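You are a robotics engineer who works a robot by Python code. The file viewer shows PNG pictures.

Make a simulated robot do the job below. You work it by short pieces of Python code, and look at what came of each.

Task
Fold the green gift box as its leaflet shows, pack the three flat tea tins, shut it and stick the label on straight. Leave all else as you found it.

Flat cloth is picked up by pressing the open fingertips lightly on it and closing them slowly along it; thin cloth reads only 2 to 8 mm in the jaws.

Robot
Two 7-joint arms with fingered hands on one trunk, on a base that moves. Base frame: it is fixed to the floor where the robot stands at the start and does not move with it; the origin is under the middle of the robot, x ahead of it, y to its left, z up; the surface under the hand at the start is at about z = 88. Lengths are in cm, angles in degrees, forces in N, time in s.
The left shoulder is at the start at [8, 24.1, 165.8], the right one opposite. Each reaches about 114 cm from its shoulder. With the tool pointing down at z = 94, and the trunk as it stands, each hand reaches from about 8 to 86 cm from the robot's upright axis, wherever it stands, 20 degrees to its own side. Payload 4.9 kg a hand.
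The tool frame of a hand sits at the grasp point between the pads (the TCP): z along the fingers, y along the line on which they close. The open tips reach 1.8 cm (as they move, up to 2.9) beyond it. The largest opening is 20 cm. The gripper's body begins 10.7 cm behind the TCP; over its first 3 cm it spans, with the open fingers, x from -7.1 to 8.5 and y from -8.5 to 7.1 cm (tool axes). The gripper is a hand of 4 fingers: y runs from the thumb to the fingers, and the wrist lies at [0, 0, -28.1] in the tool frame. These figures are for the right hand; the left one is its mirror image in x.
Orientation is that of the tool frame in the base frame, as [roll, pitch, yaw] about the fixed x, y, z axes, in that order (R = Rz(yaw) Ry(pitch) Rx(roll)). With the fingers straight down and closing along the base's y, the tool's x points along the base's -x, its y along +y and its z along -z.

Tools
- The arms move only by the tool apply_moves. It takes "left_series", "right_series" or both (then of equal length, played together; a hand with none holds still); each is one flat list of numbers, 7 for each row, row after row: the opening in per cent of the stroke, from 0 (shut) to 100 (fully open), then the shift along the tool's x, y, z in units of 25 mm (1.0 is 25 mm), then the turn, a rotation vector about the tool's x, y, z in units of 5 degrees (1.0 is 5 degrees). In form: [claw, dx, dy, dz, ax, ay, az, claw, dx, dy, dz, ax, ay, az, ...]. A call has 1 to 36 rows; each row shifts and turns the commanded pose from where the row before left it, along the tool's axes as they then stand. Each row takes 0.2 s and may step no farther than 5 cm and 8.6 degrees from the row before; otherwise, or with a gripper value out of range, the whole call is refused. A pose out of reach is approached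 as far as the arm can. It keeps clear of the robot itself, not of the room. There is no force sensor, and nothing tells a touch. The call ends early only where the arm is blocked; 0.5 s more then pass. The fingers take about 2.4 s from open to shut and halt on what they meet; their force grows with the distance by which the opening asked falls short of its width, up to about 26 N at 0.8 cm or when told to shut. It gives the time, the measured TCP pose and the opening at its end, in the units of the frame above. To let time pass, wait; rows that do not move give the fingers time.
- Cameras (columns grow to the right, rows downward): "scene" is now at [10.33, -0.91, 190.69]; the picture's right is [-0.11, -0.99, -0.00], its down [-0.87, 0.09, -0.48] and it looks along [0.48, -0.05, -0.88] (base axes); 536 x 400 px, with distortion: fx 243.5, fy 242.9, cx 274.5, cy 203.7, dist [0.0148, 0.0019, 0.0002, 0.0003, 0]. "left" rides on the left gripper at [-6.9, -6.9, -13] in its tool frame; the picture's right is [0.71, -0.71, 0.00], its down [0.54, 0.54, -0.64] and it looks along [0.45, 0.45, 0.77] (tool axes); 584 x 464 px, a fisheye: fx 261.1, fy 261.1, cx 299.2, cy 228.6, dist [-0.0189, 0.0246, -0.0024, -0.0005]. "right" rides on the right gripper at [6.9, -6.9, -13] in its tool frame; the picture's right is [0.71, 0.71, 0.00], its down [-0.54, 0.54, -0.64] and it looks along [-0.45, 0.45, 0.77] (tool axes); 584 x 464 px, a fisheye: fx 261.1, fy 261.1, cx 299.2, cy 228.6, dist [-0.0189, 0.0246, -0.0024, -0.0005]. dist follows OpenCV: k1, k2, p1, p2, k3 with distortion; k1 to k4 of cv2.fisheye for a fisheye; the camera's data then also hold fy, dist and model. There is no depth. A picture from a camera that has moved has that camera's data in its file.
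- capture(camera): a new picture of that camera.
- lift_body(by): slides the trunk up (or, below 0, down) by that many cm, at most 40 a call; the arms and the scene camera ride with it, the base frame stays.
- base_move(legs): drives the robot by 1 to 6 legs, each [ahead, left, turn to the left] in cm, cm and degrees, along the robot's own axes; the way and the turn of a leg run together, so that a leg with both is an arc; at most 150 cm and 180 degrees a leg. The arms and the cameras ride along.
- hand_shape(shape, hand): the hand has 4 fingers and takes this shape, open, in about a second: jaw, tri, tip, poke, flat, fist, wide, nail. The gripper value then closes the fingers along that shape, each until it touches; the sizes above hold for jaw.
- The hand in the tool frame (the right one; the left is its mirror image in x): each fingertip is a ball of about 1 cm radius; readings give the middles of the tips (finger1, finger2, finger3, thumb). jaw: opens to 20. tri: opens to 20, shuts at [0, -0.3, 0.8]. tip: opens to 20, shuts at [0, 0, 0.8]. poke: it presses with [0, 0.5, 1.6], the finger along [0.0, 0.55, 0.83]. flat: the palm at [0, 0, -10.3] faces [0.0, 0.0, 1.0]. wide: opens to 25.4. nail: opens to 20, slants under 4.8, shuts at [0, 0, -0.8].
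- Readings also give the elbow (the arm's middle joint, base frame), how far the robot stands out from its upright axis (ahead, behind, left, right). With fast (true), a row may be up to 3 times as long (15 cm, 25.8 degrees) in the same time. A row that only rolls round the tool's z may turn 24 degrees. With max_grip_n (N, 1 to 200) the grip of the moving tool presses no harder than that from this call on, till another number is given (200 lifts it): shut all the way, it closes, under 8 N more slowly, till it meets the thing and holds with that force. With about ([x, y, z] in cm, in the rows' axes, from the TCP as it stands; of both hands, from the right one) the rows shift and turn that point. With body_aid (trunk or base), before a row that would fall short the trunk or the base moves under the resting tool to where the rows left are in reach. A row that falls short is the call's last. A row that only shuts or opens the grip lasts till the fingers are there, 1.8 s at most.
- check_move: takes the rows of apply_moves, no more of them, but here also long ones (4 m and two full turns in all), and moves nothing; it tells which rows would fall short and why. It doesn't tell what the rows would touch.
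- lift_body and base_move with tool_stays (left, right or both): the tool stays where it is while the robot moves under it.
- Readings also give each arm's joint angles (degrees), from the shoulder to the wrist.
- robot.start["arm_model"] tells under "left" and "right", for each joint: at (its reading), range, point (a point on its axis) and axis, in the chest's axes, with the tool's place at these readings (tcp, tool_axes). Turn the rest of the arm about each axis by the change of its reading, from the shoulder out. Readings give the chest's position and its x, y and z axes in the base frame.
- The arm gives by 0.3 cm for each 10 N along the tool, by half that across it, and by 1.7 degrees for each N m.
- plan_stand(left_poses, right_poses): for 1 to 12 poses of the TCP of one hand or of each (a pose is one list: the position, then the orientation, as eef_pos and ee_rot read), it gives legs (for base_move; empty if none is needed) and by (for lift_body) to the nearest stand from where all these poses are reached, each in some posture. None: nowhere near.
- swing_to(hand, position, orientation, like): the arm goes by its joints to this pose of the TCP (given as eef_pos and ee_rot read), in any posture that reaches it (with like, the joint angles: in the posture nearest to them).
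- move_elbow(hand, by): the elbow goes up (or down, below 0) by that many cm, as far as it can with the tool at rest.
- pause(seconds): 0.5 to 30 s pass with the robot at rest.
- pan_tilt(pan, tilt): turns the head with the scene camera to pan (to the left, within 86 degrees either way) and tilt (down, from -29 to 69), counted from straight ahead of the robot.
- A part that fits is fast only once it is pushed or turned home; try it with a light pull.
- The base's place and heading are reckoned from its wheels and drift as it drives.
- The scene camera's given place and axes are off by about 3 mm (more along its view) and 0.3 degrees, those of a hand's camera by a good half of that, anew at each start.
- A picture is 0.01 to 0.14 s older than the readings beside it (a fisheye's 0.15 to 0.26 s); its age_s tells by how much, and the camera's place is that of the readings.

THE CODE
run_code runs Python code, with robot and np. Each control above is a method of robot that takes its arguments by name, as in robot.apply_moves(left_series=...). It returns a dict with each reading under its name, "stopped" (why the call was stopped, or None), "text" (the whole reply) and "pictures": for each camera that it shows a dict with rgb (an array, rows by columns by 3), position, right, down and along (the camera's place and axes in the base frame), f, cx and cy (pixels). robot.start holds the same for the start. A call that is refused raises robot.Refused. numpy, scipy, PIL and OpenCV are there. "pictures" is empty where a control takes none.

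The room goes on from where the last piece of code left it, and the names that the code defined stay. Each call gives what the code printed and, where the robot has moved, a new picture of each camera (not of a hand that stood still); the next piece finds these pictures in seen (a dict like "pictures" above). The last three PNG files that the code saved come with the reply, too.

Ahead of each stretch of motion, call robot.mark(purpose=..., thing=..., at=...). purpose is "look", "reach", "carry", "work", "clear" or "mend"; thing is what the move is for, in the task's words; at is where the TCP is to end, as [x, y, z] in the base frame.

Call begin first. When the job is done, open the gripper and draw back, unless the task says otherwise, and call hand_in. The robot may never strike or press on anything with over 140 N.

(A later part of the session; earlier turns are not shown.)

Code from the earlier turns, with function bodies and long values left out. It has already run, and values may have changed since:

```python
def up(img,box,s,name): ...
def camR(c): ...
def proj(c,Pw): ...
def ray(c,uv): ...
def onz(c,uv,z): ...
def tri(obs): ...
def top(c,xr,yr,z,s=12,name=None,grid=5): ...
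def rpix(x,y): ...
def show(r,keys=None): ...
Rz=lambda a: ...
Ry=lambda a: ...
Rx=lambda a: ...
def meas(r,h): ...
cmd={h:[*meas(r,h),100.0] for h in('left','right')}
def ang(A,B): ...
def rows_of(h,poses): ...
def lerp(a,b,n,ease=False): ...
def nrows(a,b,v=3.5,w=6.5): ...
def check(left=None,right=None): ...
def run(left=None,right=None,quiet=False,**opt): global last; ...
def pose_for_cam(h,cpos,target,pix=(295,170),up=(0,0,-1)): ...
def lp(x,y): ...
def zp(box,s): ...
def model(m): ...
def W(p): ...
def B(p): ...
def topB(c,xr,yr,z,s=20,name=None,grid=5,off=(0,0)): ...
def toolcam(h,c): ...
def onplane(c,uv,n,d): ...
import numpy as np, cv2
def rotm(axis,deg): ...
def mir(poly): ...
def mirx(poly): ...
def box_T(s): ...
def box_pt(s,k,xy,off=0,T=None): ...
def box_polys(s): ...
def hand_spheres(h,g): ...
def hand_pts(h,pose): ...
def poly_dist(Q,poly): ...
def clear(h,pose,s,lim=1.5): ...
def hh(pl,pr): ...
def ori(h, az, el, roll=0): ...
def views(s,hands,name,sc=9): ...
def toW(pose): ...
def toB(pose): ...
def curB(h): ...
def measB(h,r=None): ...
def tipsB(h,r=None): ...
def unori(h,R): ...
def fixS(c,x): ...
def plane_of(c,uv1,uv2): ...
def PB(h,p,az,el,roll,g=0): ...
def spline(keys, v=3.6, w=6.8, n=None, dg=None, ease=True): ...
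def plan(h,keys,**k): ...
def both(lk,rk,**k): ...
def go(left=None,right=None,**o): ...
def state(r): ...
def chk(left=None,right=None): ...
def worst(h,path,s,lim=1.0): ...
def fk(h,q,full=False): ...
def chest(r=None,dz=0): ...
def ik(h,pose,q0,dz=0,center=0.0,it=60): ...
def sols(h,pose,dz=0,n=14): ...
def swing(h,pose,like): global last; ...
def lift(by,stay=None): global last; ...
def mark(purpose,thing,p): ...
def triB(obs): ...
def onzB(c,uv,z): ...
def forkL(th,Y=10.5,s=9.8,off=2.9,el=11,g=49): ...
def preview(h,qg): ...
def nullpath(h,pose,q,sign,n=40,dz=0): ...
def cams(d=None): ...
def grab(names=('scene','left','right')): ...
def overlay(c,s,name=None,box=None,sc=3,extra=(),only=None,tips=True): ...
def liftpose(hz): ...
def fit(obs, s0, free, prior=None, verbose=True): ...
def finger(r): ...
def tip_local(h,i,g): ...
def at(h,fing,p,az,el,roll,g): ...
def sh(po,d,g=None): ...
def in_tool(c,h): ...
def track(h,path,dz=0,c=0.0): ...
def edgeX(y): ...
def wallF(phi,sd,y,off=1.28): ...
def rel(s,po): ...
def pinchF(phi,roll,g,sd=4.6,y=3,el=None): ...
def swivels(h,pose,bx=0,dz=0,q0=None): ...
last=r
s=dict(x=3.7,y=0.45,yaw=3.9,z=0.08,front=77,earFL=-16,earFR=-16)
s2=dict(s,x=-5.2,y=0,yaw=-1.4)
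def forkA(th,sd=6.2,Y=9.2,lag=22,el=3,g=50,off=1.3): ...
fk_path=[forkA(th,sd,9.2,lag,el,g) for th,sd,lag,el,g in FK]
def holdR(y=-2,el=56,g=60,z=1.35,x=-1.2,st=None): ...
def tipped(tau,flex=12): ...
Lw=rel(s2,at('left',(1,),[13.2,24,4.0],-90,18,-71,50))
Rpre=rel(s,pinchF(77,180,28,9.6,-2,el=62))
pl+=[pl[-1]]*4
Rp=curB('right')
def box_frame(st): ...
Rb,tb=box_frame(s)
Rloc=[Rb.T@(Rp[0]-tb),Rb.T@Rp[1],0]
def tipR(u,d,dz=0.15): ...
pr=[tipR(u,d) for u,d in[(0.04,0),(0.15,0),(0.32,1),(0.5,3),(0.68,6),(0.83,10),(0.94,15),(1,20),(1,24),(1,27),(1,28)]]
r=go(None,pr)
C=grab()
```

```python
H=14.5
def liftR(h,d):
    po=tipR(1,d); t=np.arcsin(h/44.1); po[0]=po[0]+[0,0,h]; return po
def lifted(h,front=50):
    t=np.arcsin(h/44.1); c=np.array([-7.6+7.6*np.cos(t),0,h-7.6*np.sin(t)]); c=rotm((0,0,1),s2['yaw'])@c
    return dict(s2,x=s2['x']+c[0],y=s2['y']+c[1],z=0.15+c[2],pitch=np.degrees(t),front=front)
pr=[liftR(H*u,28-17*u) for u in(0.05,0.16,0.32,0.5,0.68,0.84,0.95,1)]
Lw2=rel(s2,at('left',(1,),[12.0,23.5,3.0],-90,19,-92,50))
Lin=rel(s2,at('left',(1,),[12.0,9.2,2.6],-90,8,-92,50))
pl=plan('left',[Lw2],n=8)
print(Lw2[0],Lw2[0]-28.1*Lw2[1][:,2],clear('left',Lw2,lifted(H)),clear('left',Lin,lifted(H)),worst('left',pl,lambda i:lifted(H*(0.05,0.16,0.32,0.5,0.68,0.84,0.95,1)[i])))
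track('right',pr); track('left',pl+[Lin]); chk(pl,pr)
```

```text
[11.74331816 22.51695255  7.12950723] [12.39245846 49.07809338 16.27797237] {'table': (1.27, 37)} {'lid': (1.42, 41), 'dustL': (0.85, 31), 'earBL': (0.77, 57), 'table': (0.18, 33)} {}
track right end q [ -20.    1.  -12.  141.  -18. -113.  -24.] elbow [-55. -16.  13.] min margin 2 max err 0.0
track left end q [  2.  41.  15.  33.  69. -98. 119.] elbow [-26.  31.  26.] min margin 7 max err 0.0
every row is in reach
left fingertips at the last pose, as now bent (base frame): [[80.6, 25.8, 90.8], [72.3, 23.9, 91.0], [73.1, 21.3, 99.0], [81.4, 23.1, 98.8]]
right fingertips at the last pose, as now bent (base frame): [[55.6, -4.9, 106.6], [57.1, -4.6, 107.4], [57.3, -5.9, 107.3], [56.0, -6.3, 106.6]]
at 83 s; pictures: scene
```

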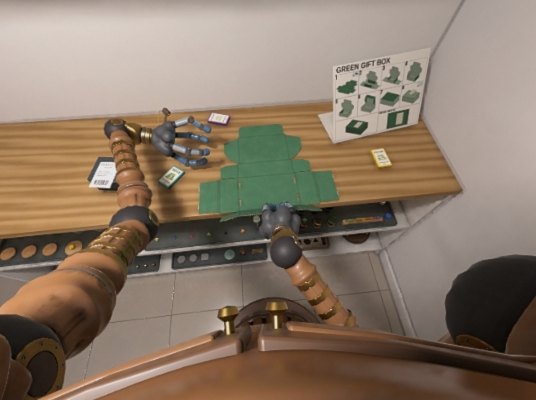

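```python
def liftR(h,d):
    po=tipR(1,d); t=np.arcsin(h/44.1); po[0]=po[0]+[44.1*(1-np.cos(t)),0,h]; return po
def lifted(h,front=50):
    t=np.arcsin(h/44.1); c=np.array([-7.6+7.6*np.cos(t)+44.1*(1-np.cos(t)),0,h-7.6*np.sin(t)]); c=rotm((0,0,1),s2['yaw'])@c
    return dict(s2,x=s2['x']+c[0],y=s2['y']+c[1],z=0.15+c[2],pitch=np.degrees(t),front=front)
us=(0.05,0.16,0.32,0.5,0.68,0.84,0.95,1)
pr=[liftR(H*u,28-14*u) for u in us]
Lw2=rel(s2,at('left',(1,),[13.5,23.5,3.0],-90,19,-92,50))
Lin=rel(s2,at('left',(1,),[13.5,9.2,2.8],-90,8,-92,50))
pl=plan('left',[Lw2],n=8)
print(clear('left',Lw2,lifted(H)),clear('left',Lin,lifted(H)),worst('left',pl,lambda i:lifted(H*us[i]))); track('right',pr)
mark('carry','green gift box: lift the front to free the back wall',pr[-1][0])
r=go(pl,pr); print(tipsB('left'))
C=grab(); overlay(C['left'],lifted(H),'b.png',(60,0,540,360),2.8); overlay(C['scene'],lifted(H),'a.png',(170,90,360,240),7)
```

```text
{'table': (1.27, 37)} {'dustL': (0.97, 31), 'earBL': (0.74, 57), 'table': (0.38, 33)} {}
track right end q [ -20.    1.  -11.  140.  -18. -109.  -24.] elbow [-55. -16.  13.] min margin 6 max err 0.0
t 84.7 stopped None chest z 145.77
left [13.2  22.46  6.97] [-91.4  18.9 -91.6] gap 9.93 err [-0.05 -0.02 -0.16] 0.4 elbow [-24.  37.  29.] q [13.1, 44.6, 10.6, 34.4, 59.4, -104.1, 118.9]
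right [-13.15  -1.68  19.5 ] [  -1.3   55.  -179.8] gap 0.64 err [0.03 0.09 0.16] 0.2 elbow [-54. -17.  13.] q [-20.0, 0.8, -12.1, 140.5, -18.8, -109.5, -23.8]
[[17.3  23.08  2.56]
 [ 8.83 23.    2.83]
 [ 9.05 20.37 10.77]
 [17.49 20.26 10.56]]
at 85 s; pictures: scene, right, left, b.png, a.png
```

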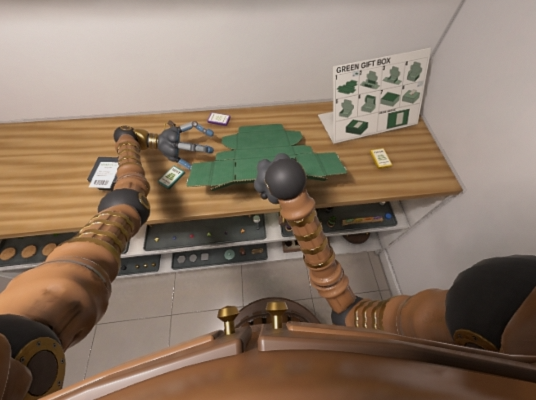

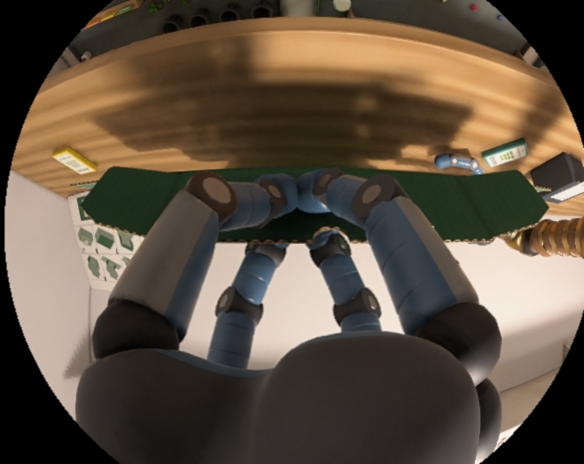

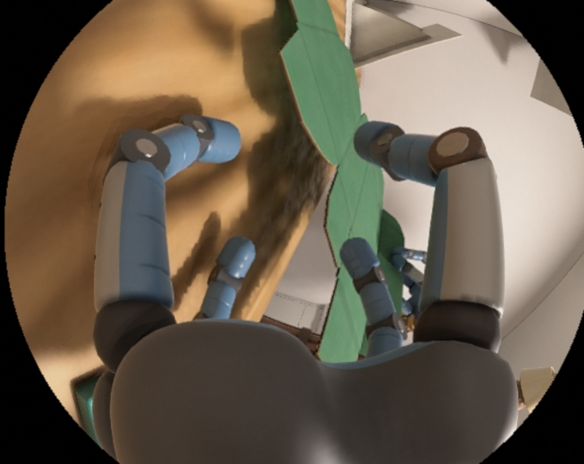

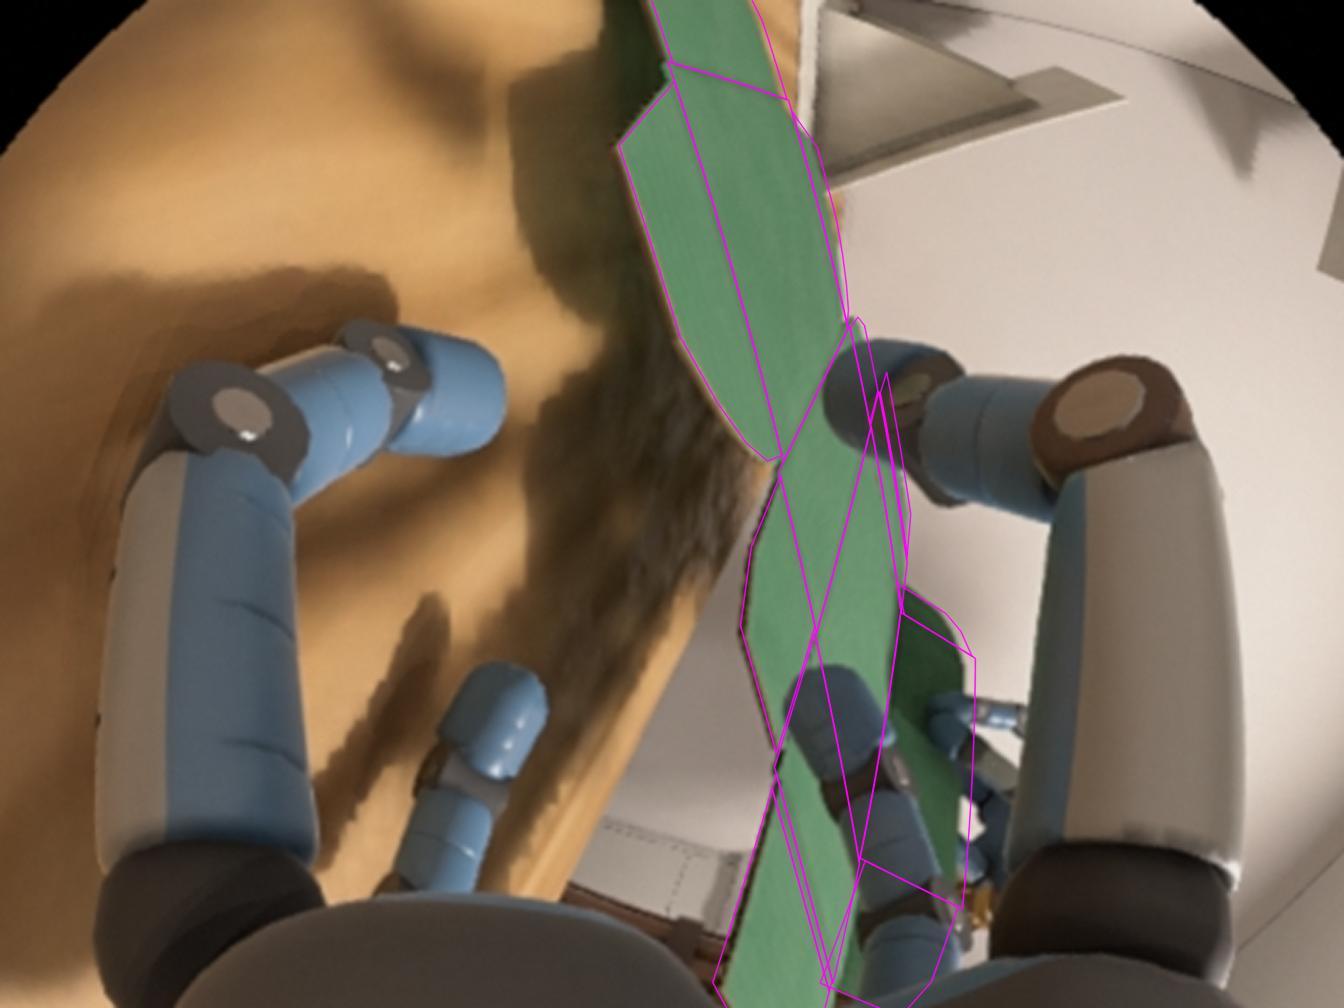

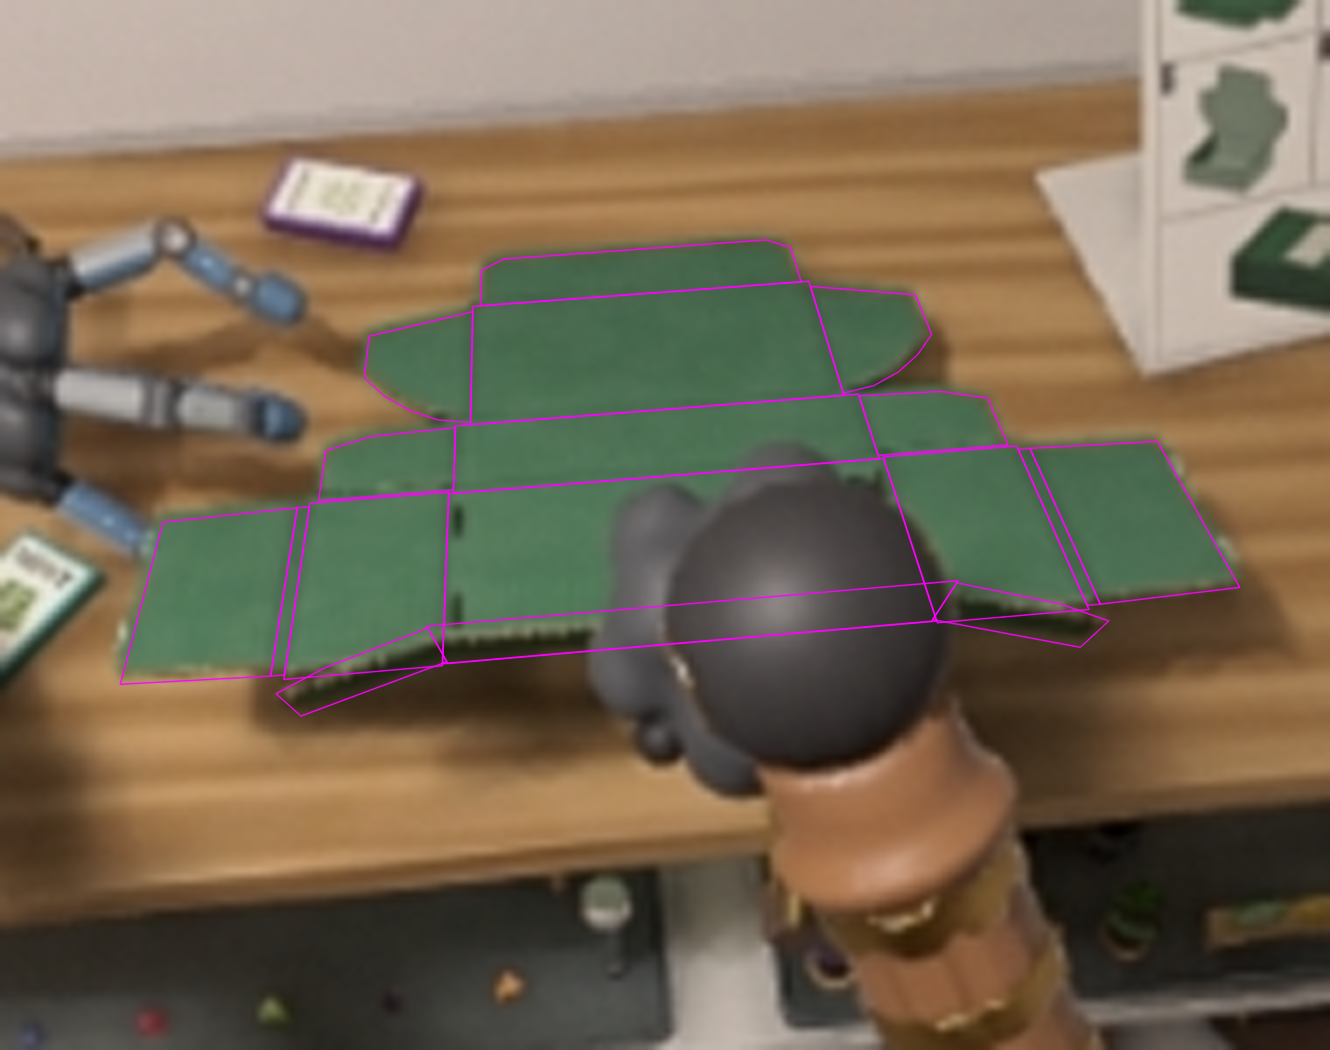

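```python
Lmid=rel(s2,at('left',(1,),[13.5,16.5,2.9],-90,12,-92,50))
pl=plan('left',[Lmid,Lin],v=2.6); print(len(pl),worst('left',pl,lifted(H),0.8))
mark('reach','green gift box: back wall',Lin[0])
r=go(pl); print(tipsB('left'))
if not r['stopped']:
    us=(0.95,0.84,0.68,0.52,0.37,0.24,0.13,0.06,0.02,0.0)
    pr=[liftR(H*u,12+2*u) for u in us]
    pl=[pl[-1]]*4+spline([curB('left'),fk_path[0]],n=6)
    mark('carry','green gift box: set the front down',pr[-1][0])
    r=go(pl,pr); print(tipsB('left'))
C=grab(); st=tipped(15.7,5); overlay(C['left'],st,'b.png',(60,0,540,360),2.8); overlay(C['scene'],st,'a.png',(170,90,360,240),7)
```

```text
6 {'table': (0.38, 33, 5), 'earBL': (0.74, 57, 5)}
t 87.2 stopped None chest z 145.72
left [12.73  8.95  6.76] [-91.6   8.3 -91.9] gap 9.93 err [-0.18 -0.03 -0.2 ] 0.4 elbow [-25.  31.  28.] q [2.0, 42.4, 16.4, 31.1, 67.1, -98.1, 117.8]
right [-13.13  -1.72  19.49] [  -1.3   55.1 -179.6] gap 0.64 err [0.05 0.06 0.15] 0.3 elbow [-54. -17.  13.] q [-20.0, 0.9, -12.1, 140.4, -18.8, -109.5, -23.8]
[[16.79  8.73  2.27]
 [ 8.31  8.73  2.64]
 [ 8.63  7.61 10.93]
 [17.06  7.43 10.65]]
t 89.8 stopped None chest z 145.71
left [10.61  9.3   8.98] [-91.5   3.2 -70.7] gap 9.94 err [-0.22 -0.03 -0.01] 0.3 elbow [-27.  30.  25.] q [0.5, 37.2, 18.4, 40.3, 72.4, -101.8, 100.9]
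right [-15.41  -1.86   5.11] [  -1.3   57.1 -179.7] gap 0.61 err [ 0.06 -0.08  0.17] 0.3 elbow [-65. -20.  13.] q [-19.6, -13.0, -11.5, 130.6, -18.5, -88.2, -18.8]
[[15.9   8.47  6.34]
 [ 7.94  8.74  3.59]
 [ 5.24  8.46 11.5 ]
 [13.2   8.12 14.28]]
at 90 s; pictures: scene, right, left, b.png, a.png
```

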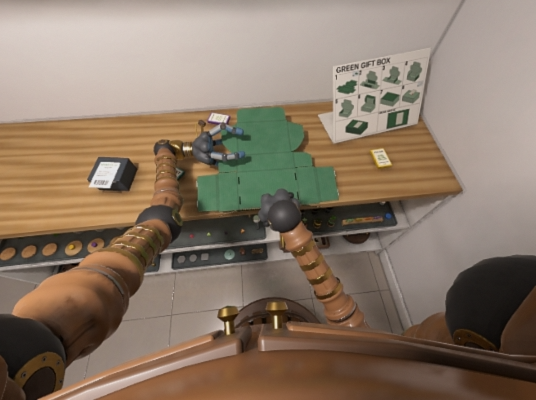

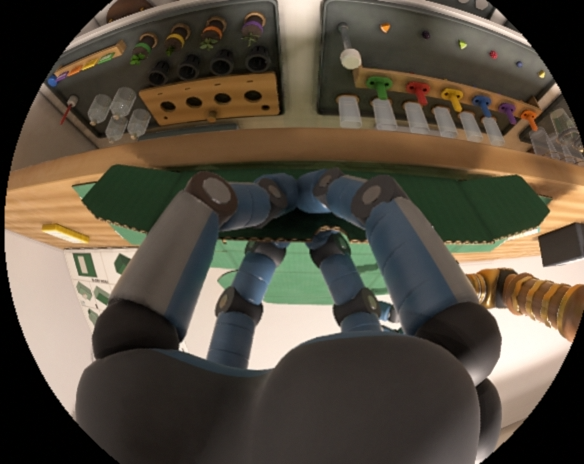

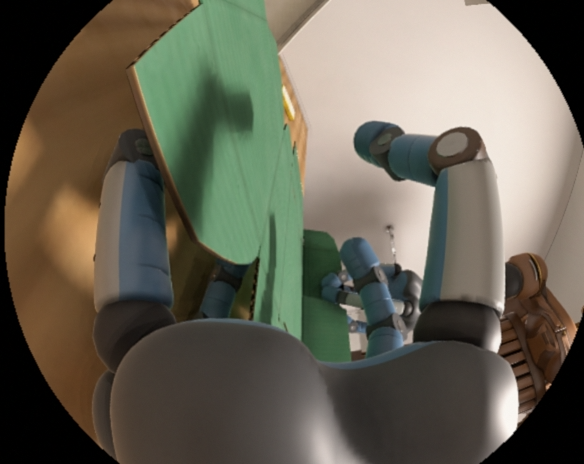

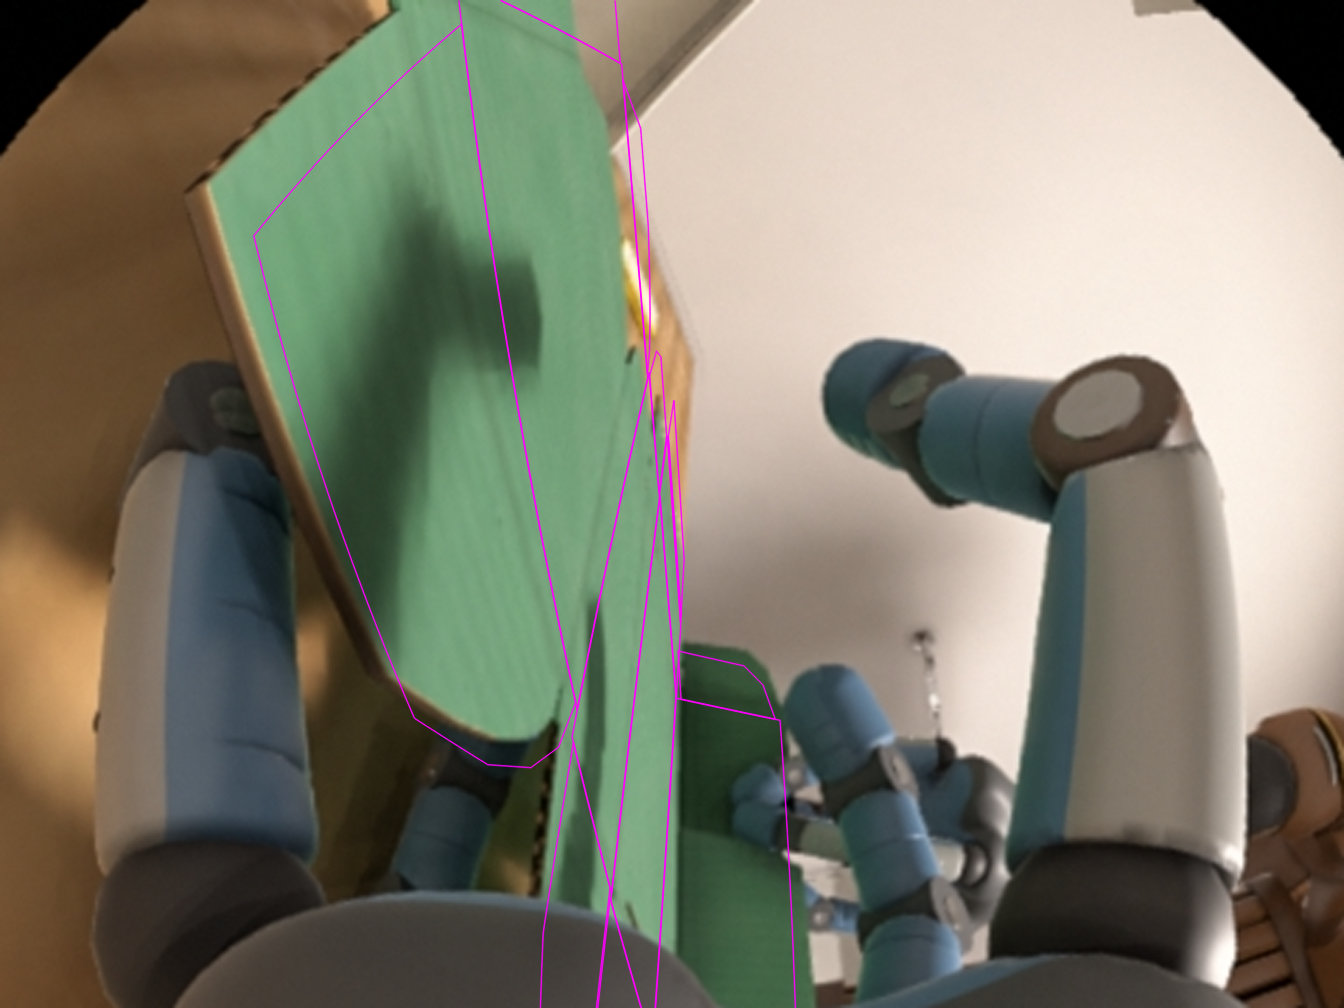

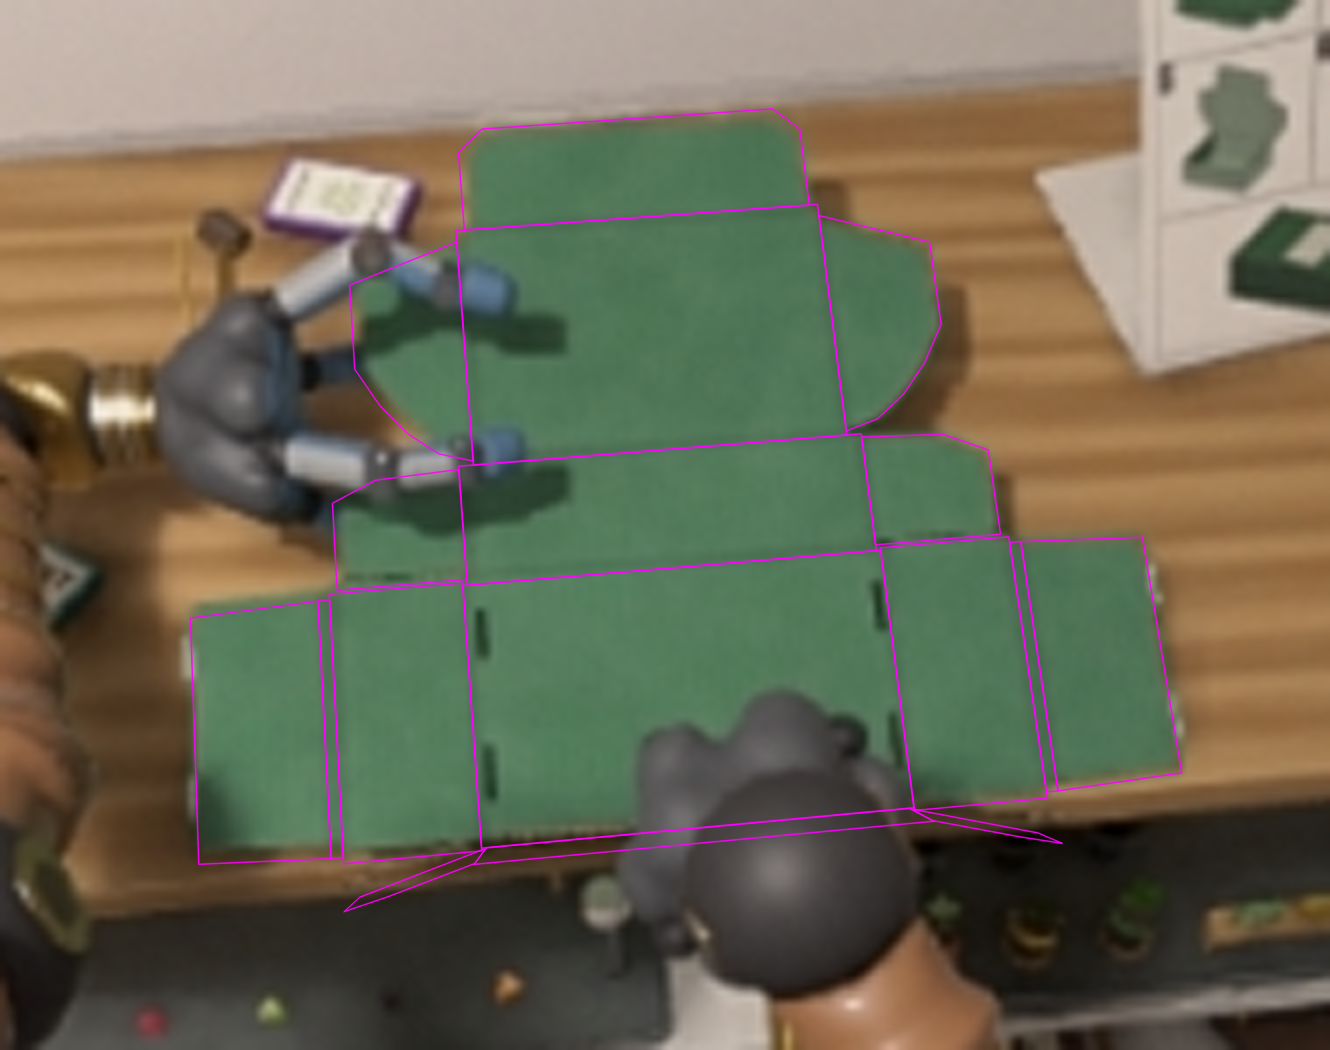

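```python
s2['x']=-4.9
keys=[holdR(-2,57,10,4.8,-7.6),holdR(-2,57,25,4.1,-5.5),holdR(-2,57,48,3.3,-2.7),holdR(-2,57,61,2.5,-1.4),holdR(-2,57,62,1.4,-1.2),holdR(-2,57,62,0.4,-1.2)]
print(tipsB('right')); pr=plan('right',keys,dg=8,v=1.2,ease=False); print(len(pr),worst('right',pr[:-2],tipped(15,5),0.5)); track('right',pr)
mark('work','green gift box: hold the base down',pr[-1][0])
r=go(None,pr); print(tipsB('right'),r['right_fingertips'],tipsB('left')[:2])
C=grab(); st=dict(s2,back=41,front=70); overlay(C['left'],st,'b.png',(60,0,540,360),2.8); overlay(C['scene'],st,'a.png',(170,70,360,240),6.5)
```

```text
[[-15.73  -1.06   4.07]
 [-14.36  -1.29   5.01]
 [-14.41  -2.58   4.86]
 [-15.71  -2.68   4.05]]
10 {'front': (-0.77, 13, 0), 'base': (-0.34, 41, 7)}
track right end q [-18. -10.  -9. 118. -16. -78. -19.] elbow [-63. -19.  13.] min margin 19 max err 0.0
STOPPED time_s: 92.5
left_eef_pos: [79.2, 11.3, 96.6]
left_ee_rot: [-93.5, -26.0, -166.7]
left_finger_gap: 9.88
left_shape: jaw
left_fingertips: [[-6.06, 0.11, 0.78], [0.07, 5.97, 0.93], [5.94, 0.01, 0.84], [-0.03, -5.96, 0.82]]
left_joint angles: [0.6, 37.7, 18.3, 39.6, 72.3, -101.6, 100.7]
left_elbow: [37.21, 23.01, 112.35]
right_eef_pos: [60.71, -4.41, 89.51]
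right_ee_rot: [156.1, 21.3, 142.6]
right_finger_gap: 12.18
right_shape: jaw
right_fingertips: [[8.12, 0.11, 1.01], [0.0, 4.8, 0.81], [-4.85, 0.04, 0.85], [-0.04, -7.81, 0.98]]
right_joint angles: [-17.8, -8.5, -9.5, 122.2, -14.6, -84.7, -20.6]
t 92.5 stopped stopped in row 10 (right hand): the arm was blocked; the commanded pose is now the measured one chest z 145.54
left [11.06  9.27  8.6 ] [-91.4   3.1 -71. ] gap 9.88 err [ 0.23 -0.06 -0.39] 0.2 elbow [-27.  30.  24.] q [0.6, 37.7, 18.3, 39.6, 72.3, -101.6, 100.7]
right [-10.53  -1.8    1.51] [ 1.000e-01  5.840e+01 -1.789e+02] gap 12.18 err [0. 0. 0.] 0.0 elbow [-61. -19.  12.] q [-17.8, -8.5, -9.5, 122.2, -14.6, -84.7, -20.6]
[[-14.74   4.12  -2.26]
 [ -7.16   1.53   2.63]
 [ -7.19  -5.27   2.56]
 [-14.78  -7.25  -2.26]] [[8.12, 0.11, 1.01], [0.0, 4.8, 0.81], [-4.85, 0.04, 0.85], [-0.04, -7.81, 0.98]] [[16.44  8.51  5.8 ]
 [ 8.36  8.7   3.22]]
at 93 s; pictures: scene, right, b.png, a.png
```

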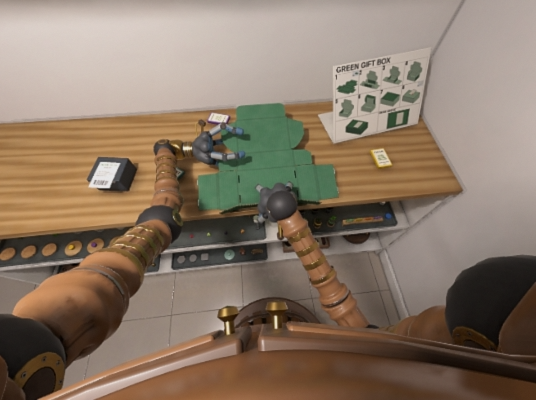

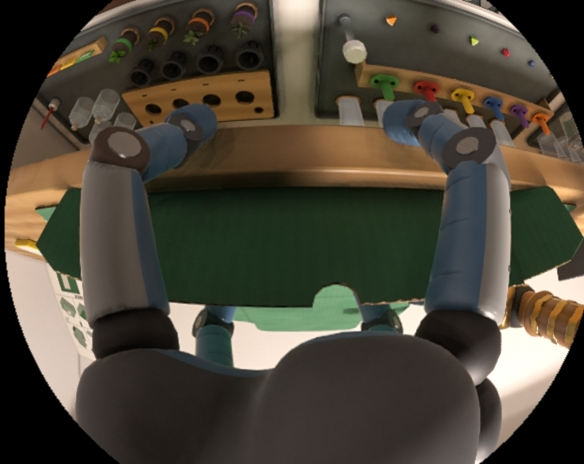

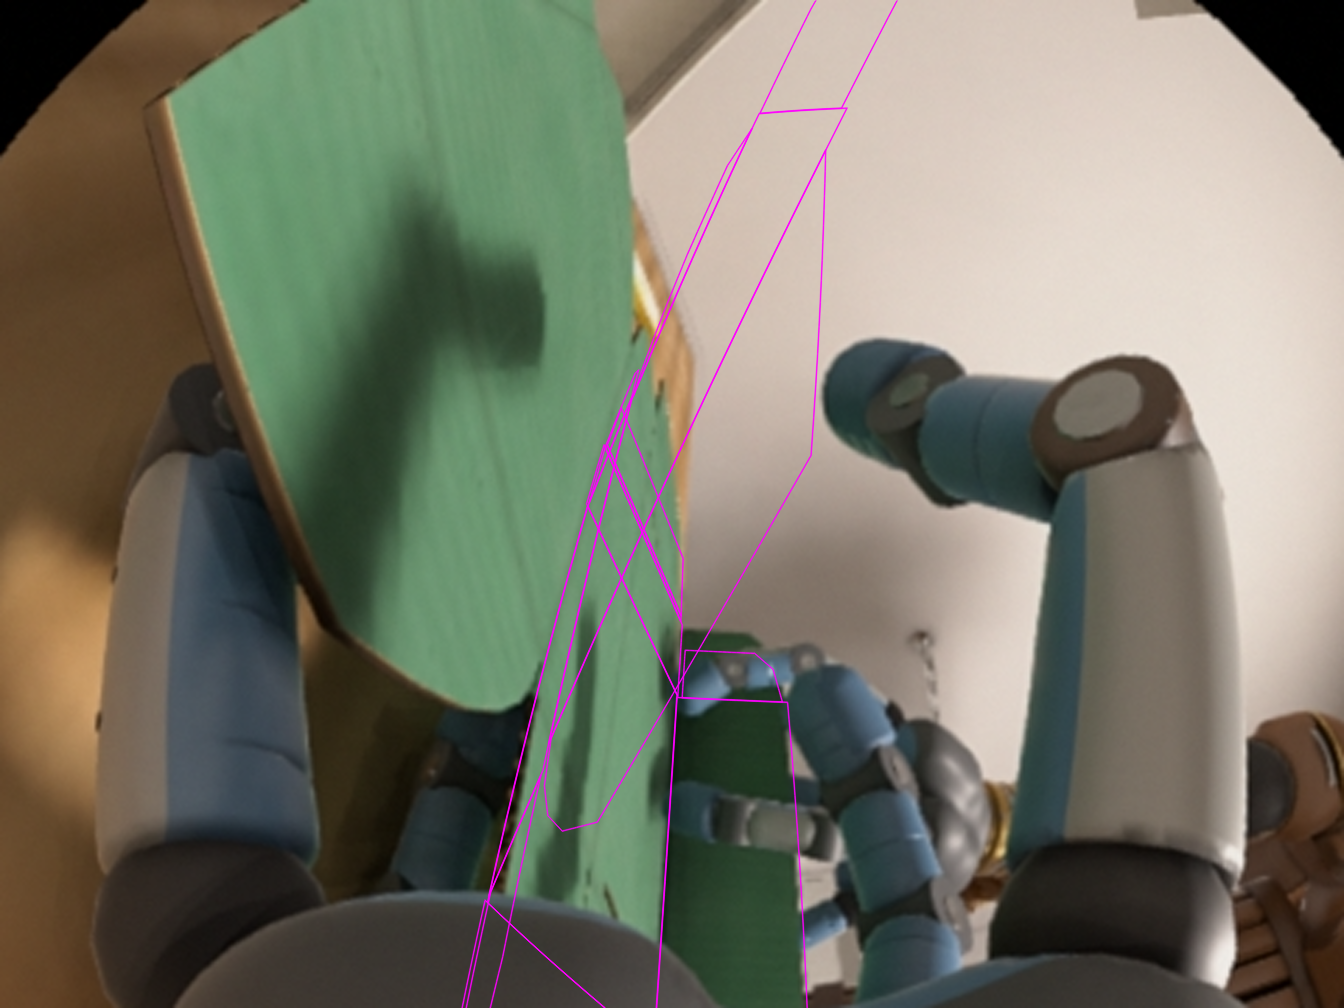

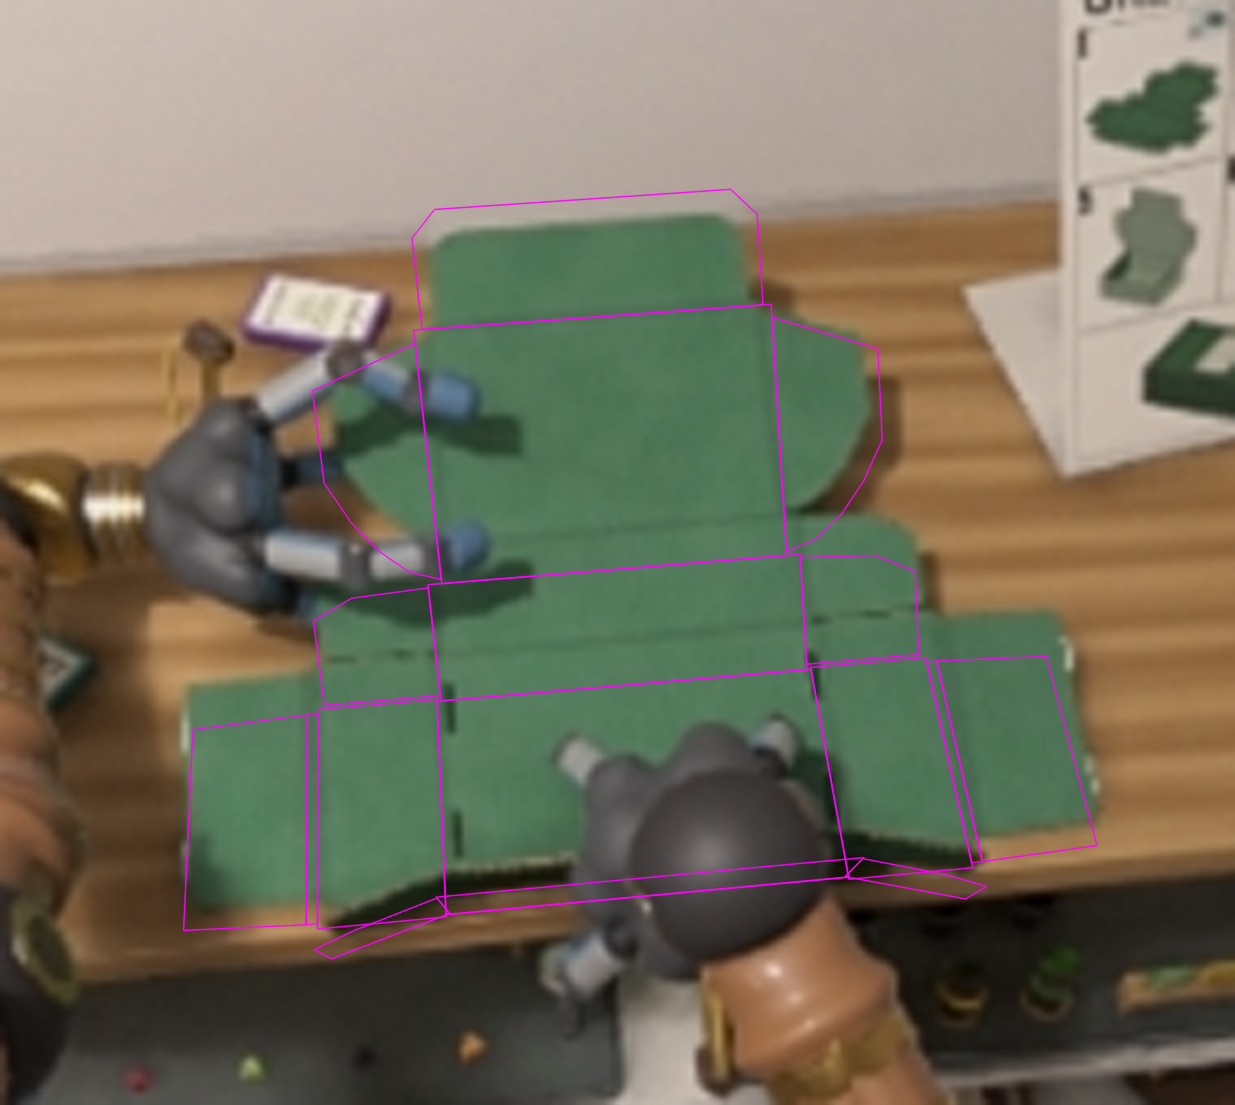

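```python
P13=C; print(last['text'][600:])
overlay(C['left'],None,'b.png',(110,0,420,360),3.6); overlay(C['scene'],None,'a.png',(185,90,350,225),8); overlay(C['right'],None,'c.png',(20,120,584,370),2.4)
```

```text
right_elbow: [15.07, -32.81, 100.42]
right joints allow a turn about the tool's z of: [200.0, -150.0]
trunk travel left (down, up): [-47.6, 36.4]
robot x, y, heading: [4.94, -10.11, 12.1]
stands out: [89.4, 30.0, 38.4, 33.9]
chest position: [5.62, -9.86, 145.54]
chest axes: [[0.978, 0.2087, -0.0055], [-0.2087, 0.978, -0.0004], [0.0053, 0.0015, 1.0]]
head pan, tilt: [-6.1, 60.8]
stopped in row 10 (right hand): the arm was blocked; the commanded pose is now the measured one
at 93 s; pictures: b.png, a.png, c.png
```

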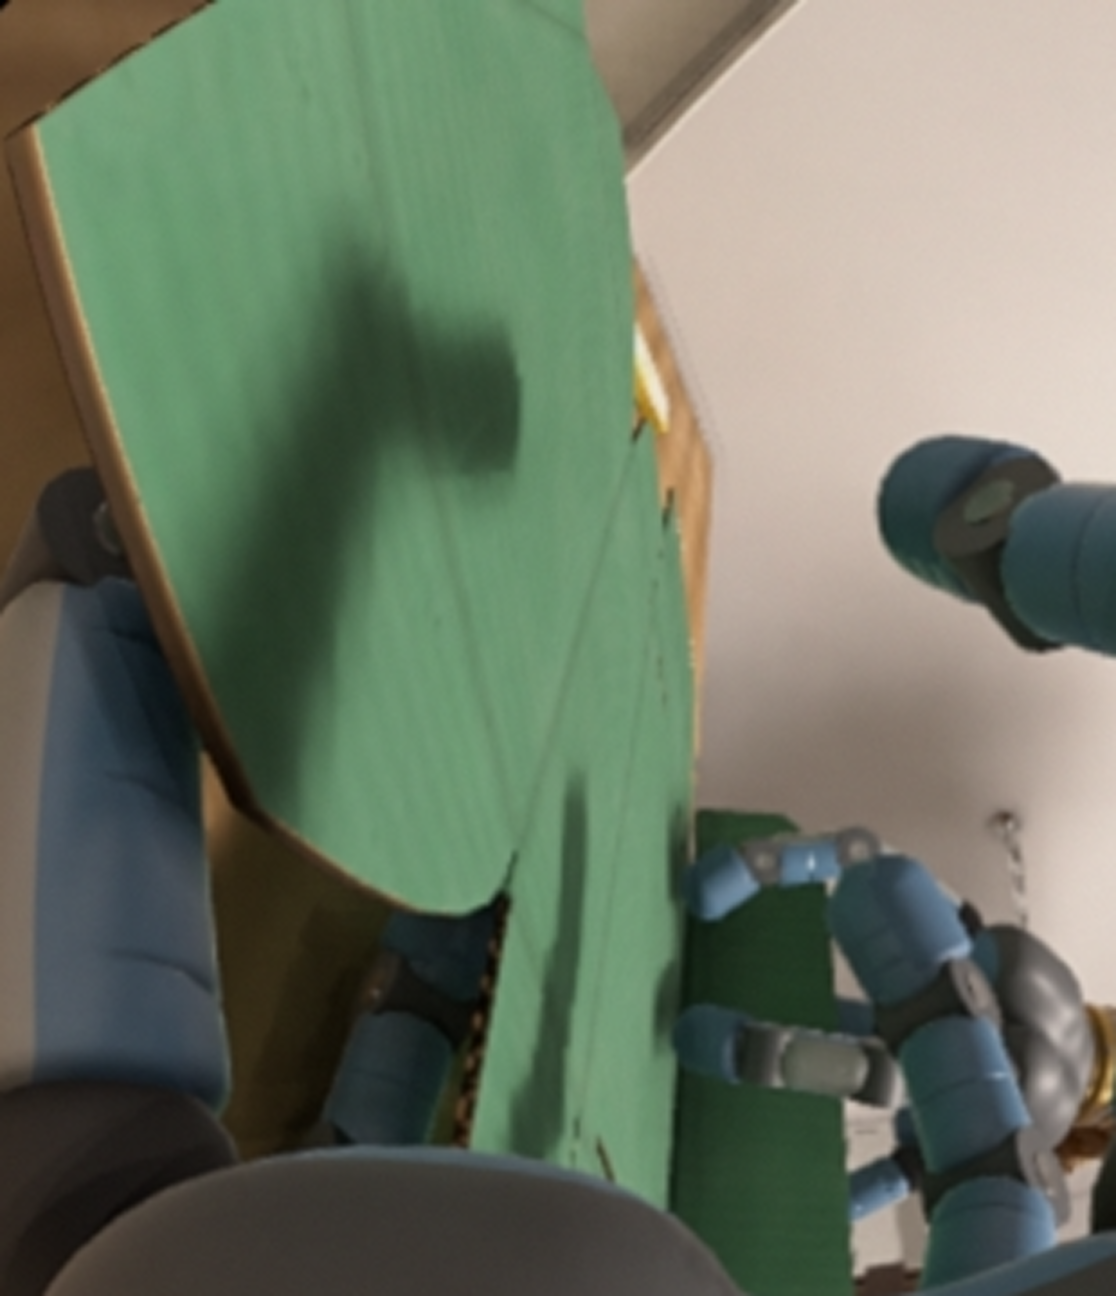

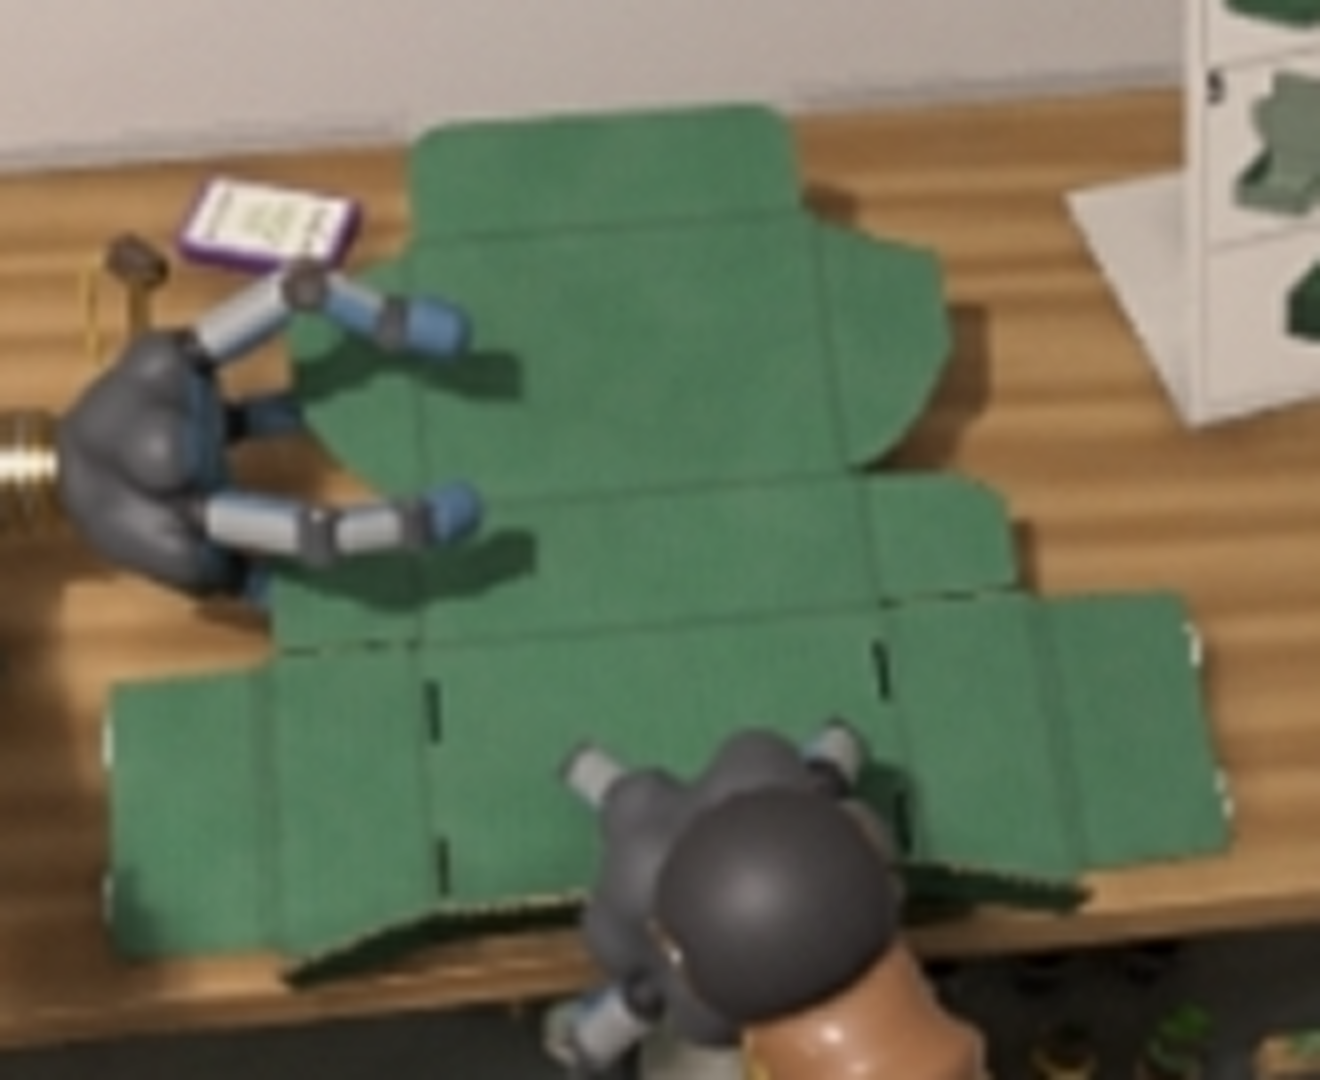

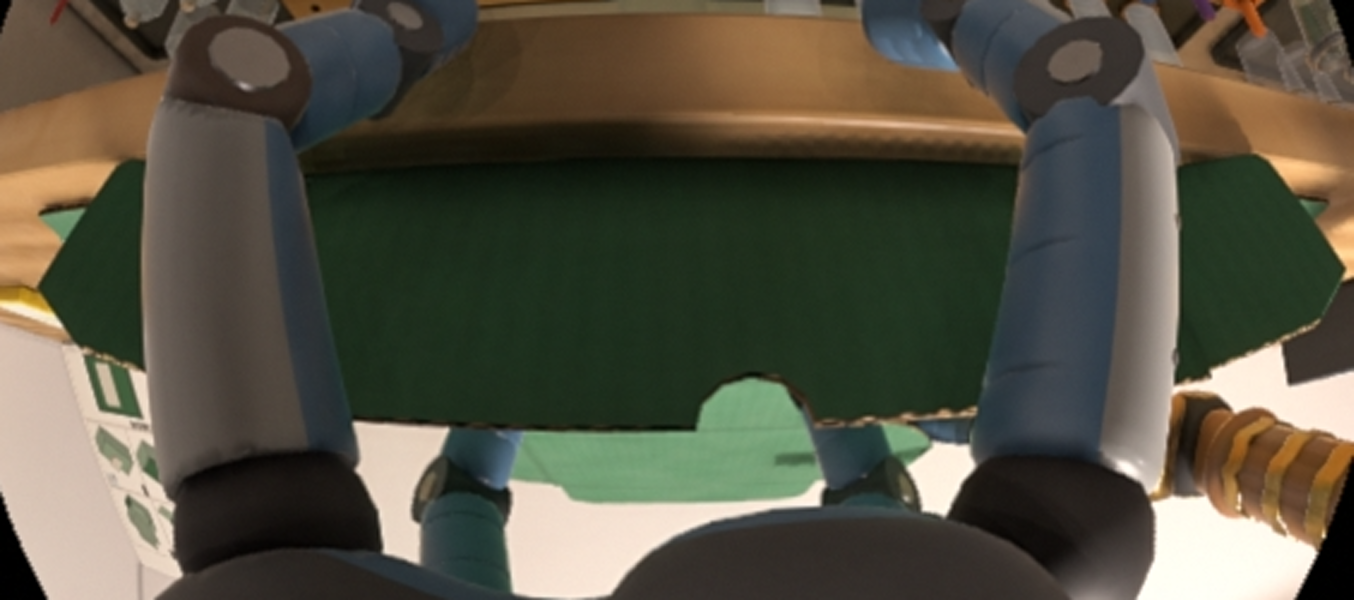

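```python
a=zp((185,90),8); b=zp((110,0),3.6); c_=zp((20,120),2.4); Sc,Ll,Rr=C['scene'],C['left'],C['right']
obs=[(Sc,a(110,687),'inL',(7.03,27.05)),(Sc,a(117,962),'inL',(-7.03,27.05)),(Sc,a(1182,592),'inR',(7.03,-27.05)),(Sc,a(1230,849),'inR',(-7.03,-27.05)),(Sc,a(417,644),'base',(7.7,11.8)),(Sc,a(882,603),'base',(7.7,-11.8)),(Sc,a(940,254),'dustR',(26.8,-17.2)),(Sc,a(815,211),'lid',(29.85,-10.8)),(Sc,a(412,244),'lid',(29.85,10.8)),(Sc,a(857,470),'back',(14.85,-11.2)),(Sc,a(432,680),'base',(5.65,11.35)),(Sc,a(446,895),'base',(-5.65,11.35)),
(Ll,b(35,125),'dustL',(26.8,17.2)),(Ll,b(250,797),'dustL',(21.4,17.2)),(Ll,b(515,853),'back',(14.85,10.9)),(Ll,b(598,1138),'base',(5.65,11.35)),(Ll,b(668,520),'base',(7.7,-18.9)),
(Rr,c_(697,430),'front',(-15,-1.1)),(Rr,c_(818,423),'front',(-15,1.1)),(Rr,c_(39,287),'earFR',(-13.2,-18.9)),(Rr,c_(1344,268),'earFL',(-13.2,18.9)),(Rr,c_(40,212),'inR',(-7.03,-27.05)),(Rr,c_(1328,201),'inL',(-7.03,27.05))]
st=fit(obs,dict(tipped(13,5),x=-3.6),['x','y','z','yaw','pitch','roll','front','back','lid','earFL','earFR'])
print(box_pt(st,'base',(-7.6,0)),box_pt(st,'base',(7.6,0)),box_pt(st,'front',(-15,0)))
po=measB('right'); print(clear('right',[po[0],po[1],38],st,2),clear('left',measB('left'),st,1))
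views(st,[('left',measB('left')),('right',[po[0],po[1],40])],'a.png')
```

```text
{'x': -3.9, 'y': -0.4, 'yaw': -1.1, 'z': 2.2, 'front': 77.0, 'earFL': -15.1, 'earFR': -14.2, 'pitch': -14.4, 'roll': -0.1, 'back': -0.7, 'lid': 1.7}
[[-0.8, -0.7], [-0.5, -0.3], [0.4, -0.7], [0.4, 0.3], [-0.2, -0.3], [0.4, -0.3], [0.1, 0.2], [-0.1, 0.3], [-1.0, 0.0], [-0.1, 0.4], [-0.6, -0.1], [-0.3, 0.6], [0.7, 0.8], [-0.7, -0.3], [0.6, 0.2], [-0.2, 0.6], [-0.2, 4.0], [0.3, -0.5], [-0.4, 0.5], [0.2, -0.1], [-0.2, -0.1], [2.0, 4.3], [-3.3, 4.3]]
[-11.22084331  -0.24305645   0.3624438 ] [ 3.49771814 -0.53683985  4.14630955] [-14.63143065  -0.16810528   6.92919918]
{'base': (0.05, 41), 'front': (1.1, 13), 'table': (-0.97, 55)} {'back': (0.93, 27), 'lid': (0.34, 41), 'dustL': (0.75, 31), 'earBL': (0.8, 15), 'table': (0.1, 19)}
at 93 s; pictures: a.png
```

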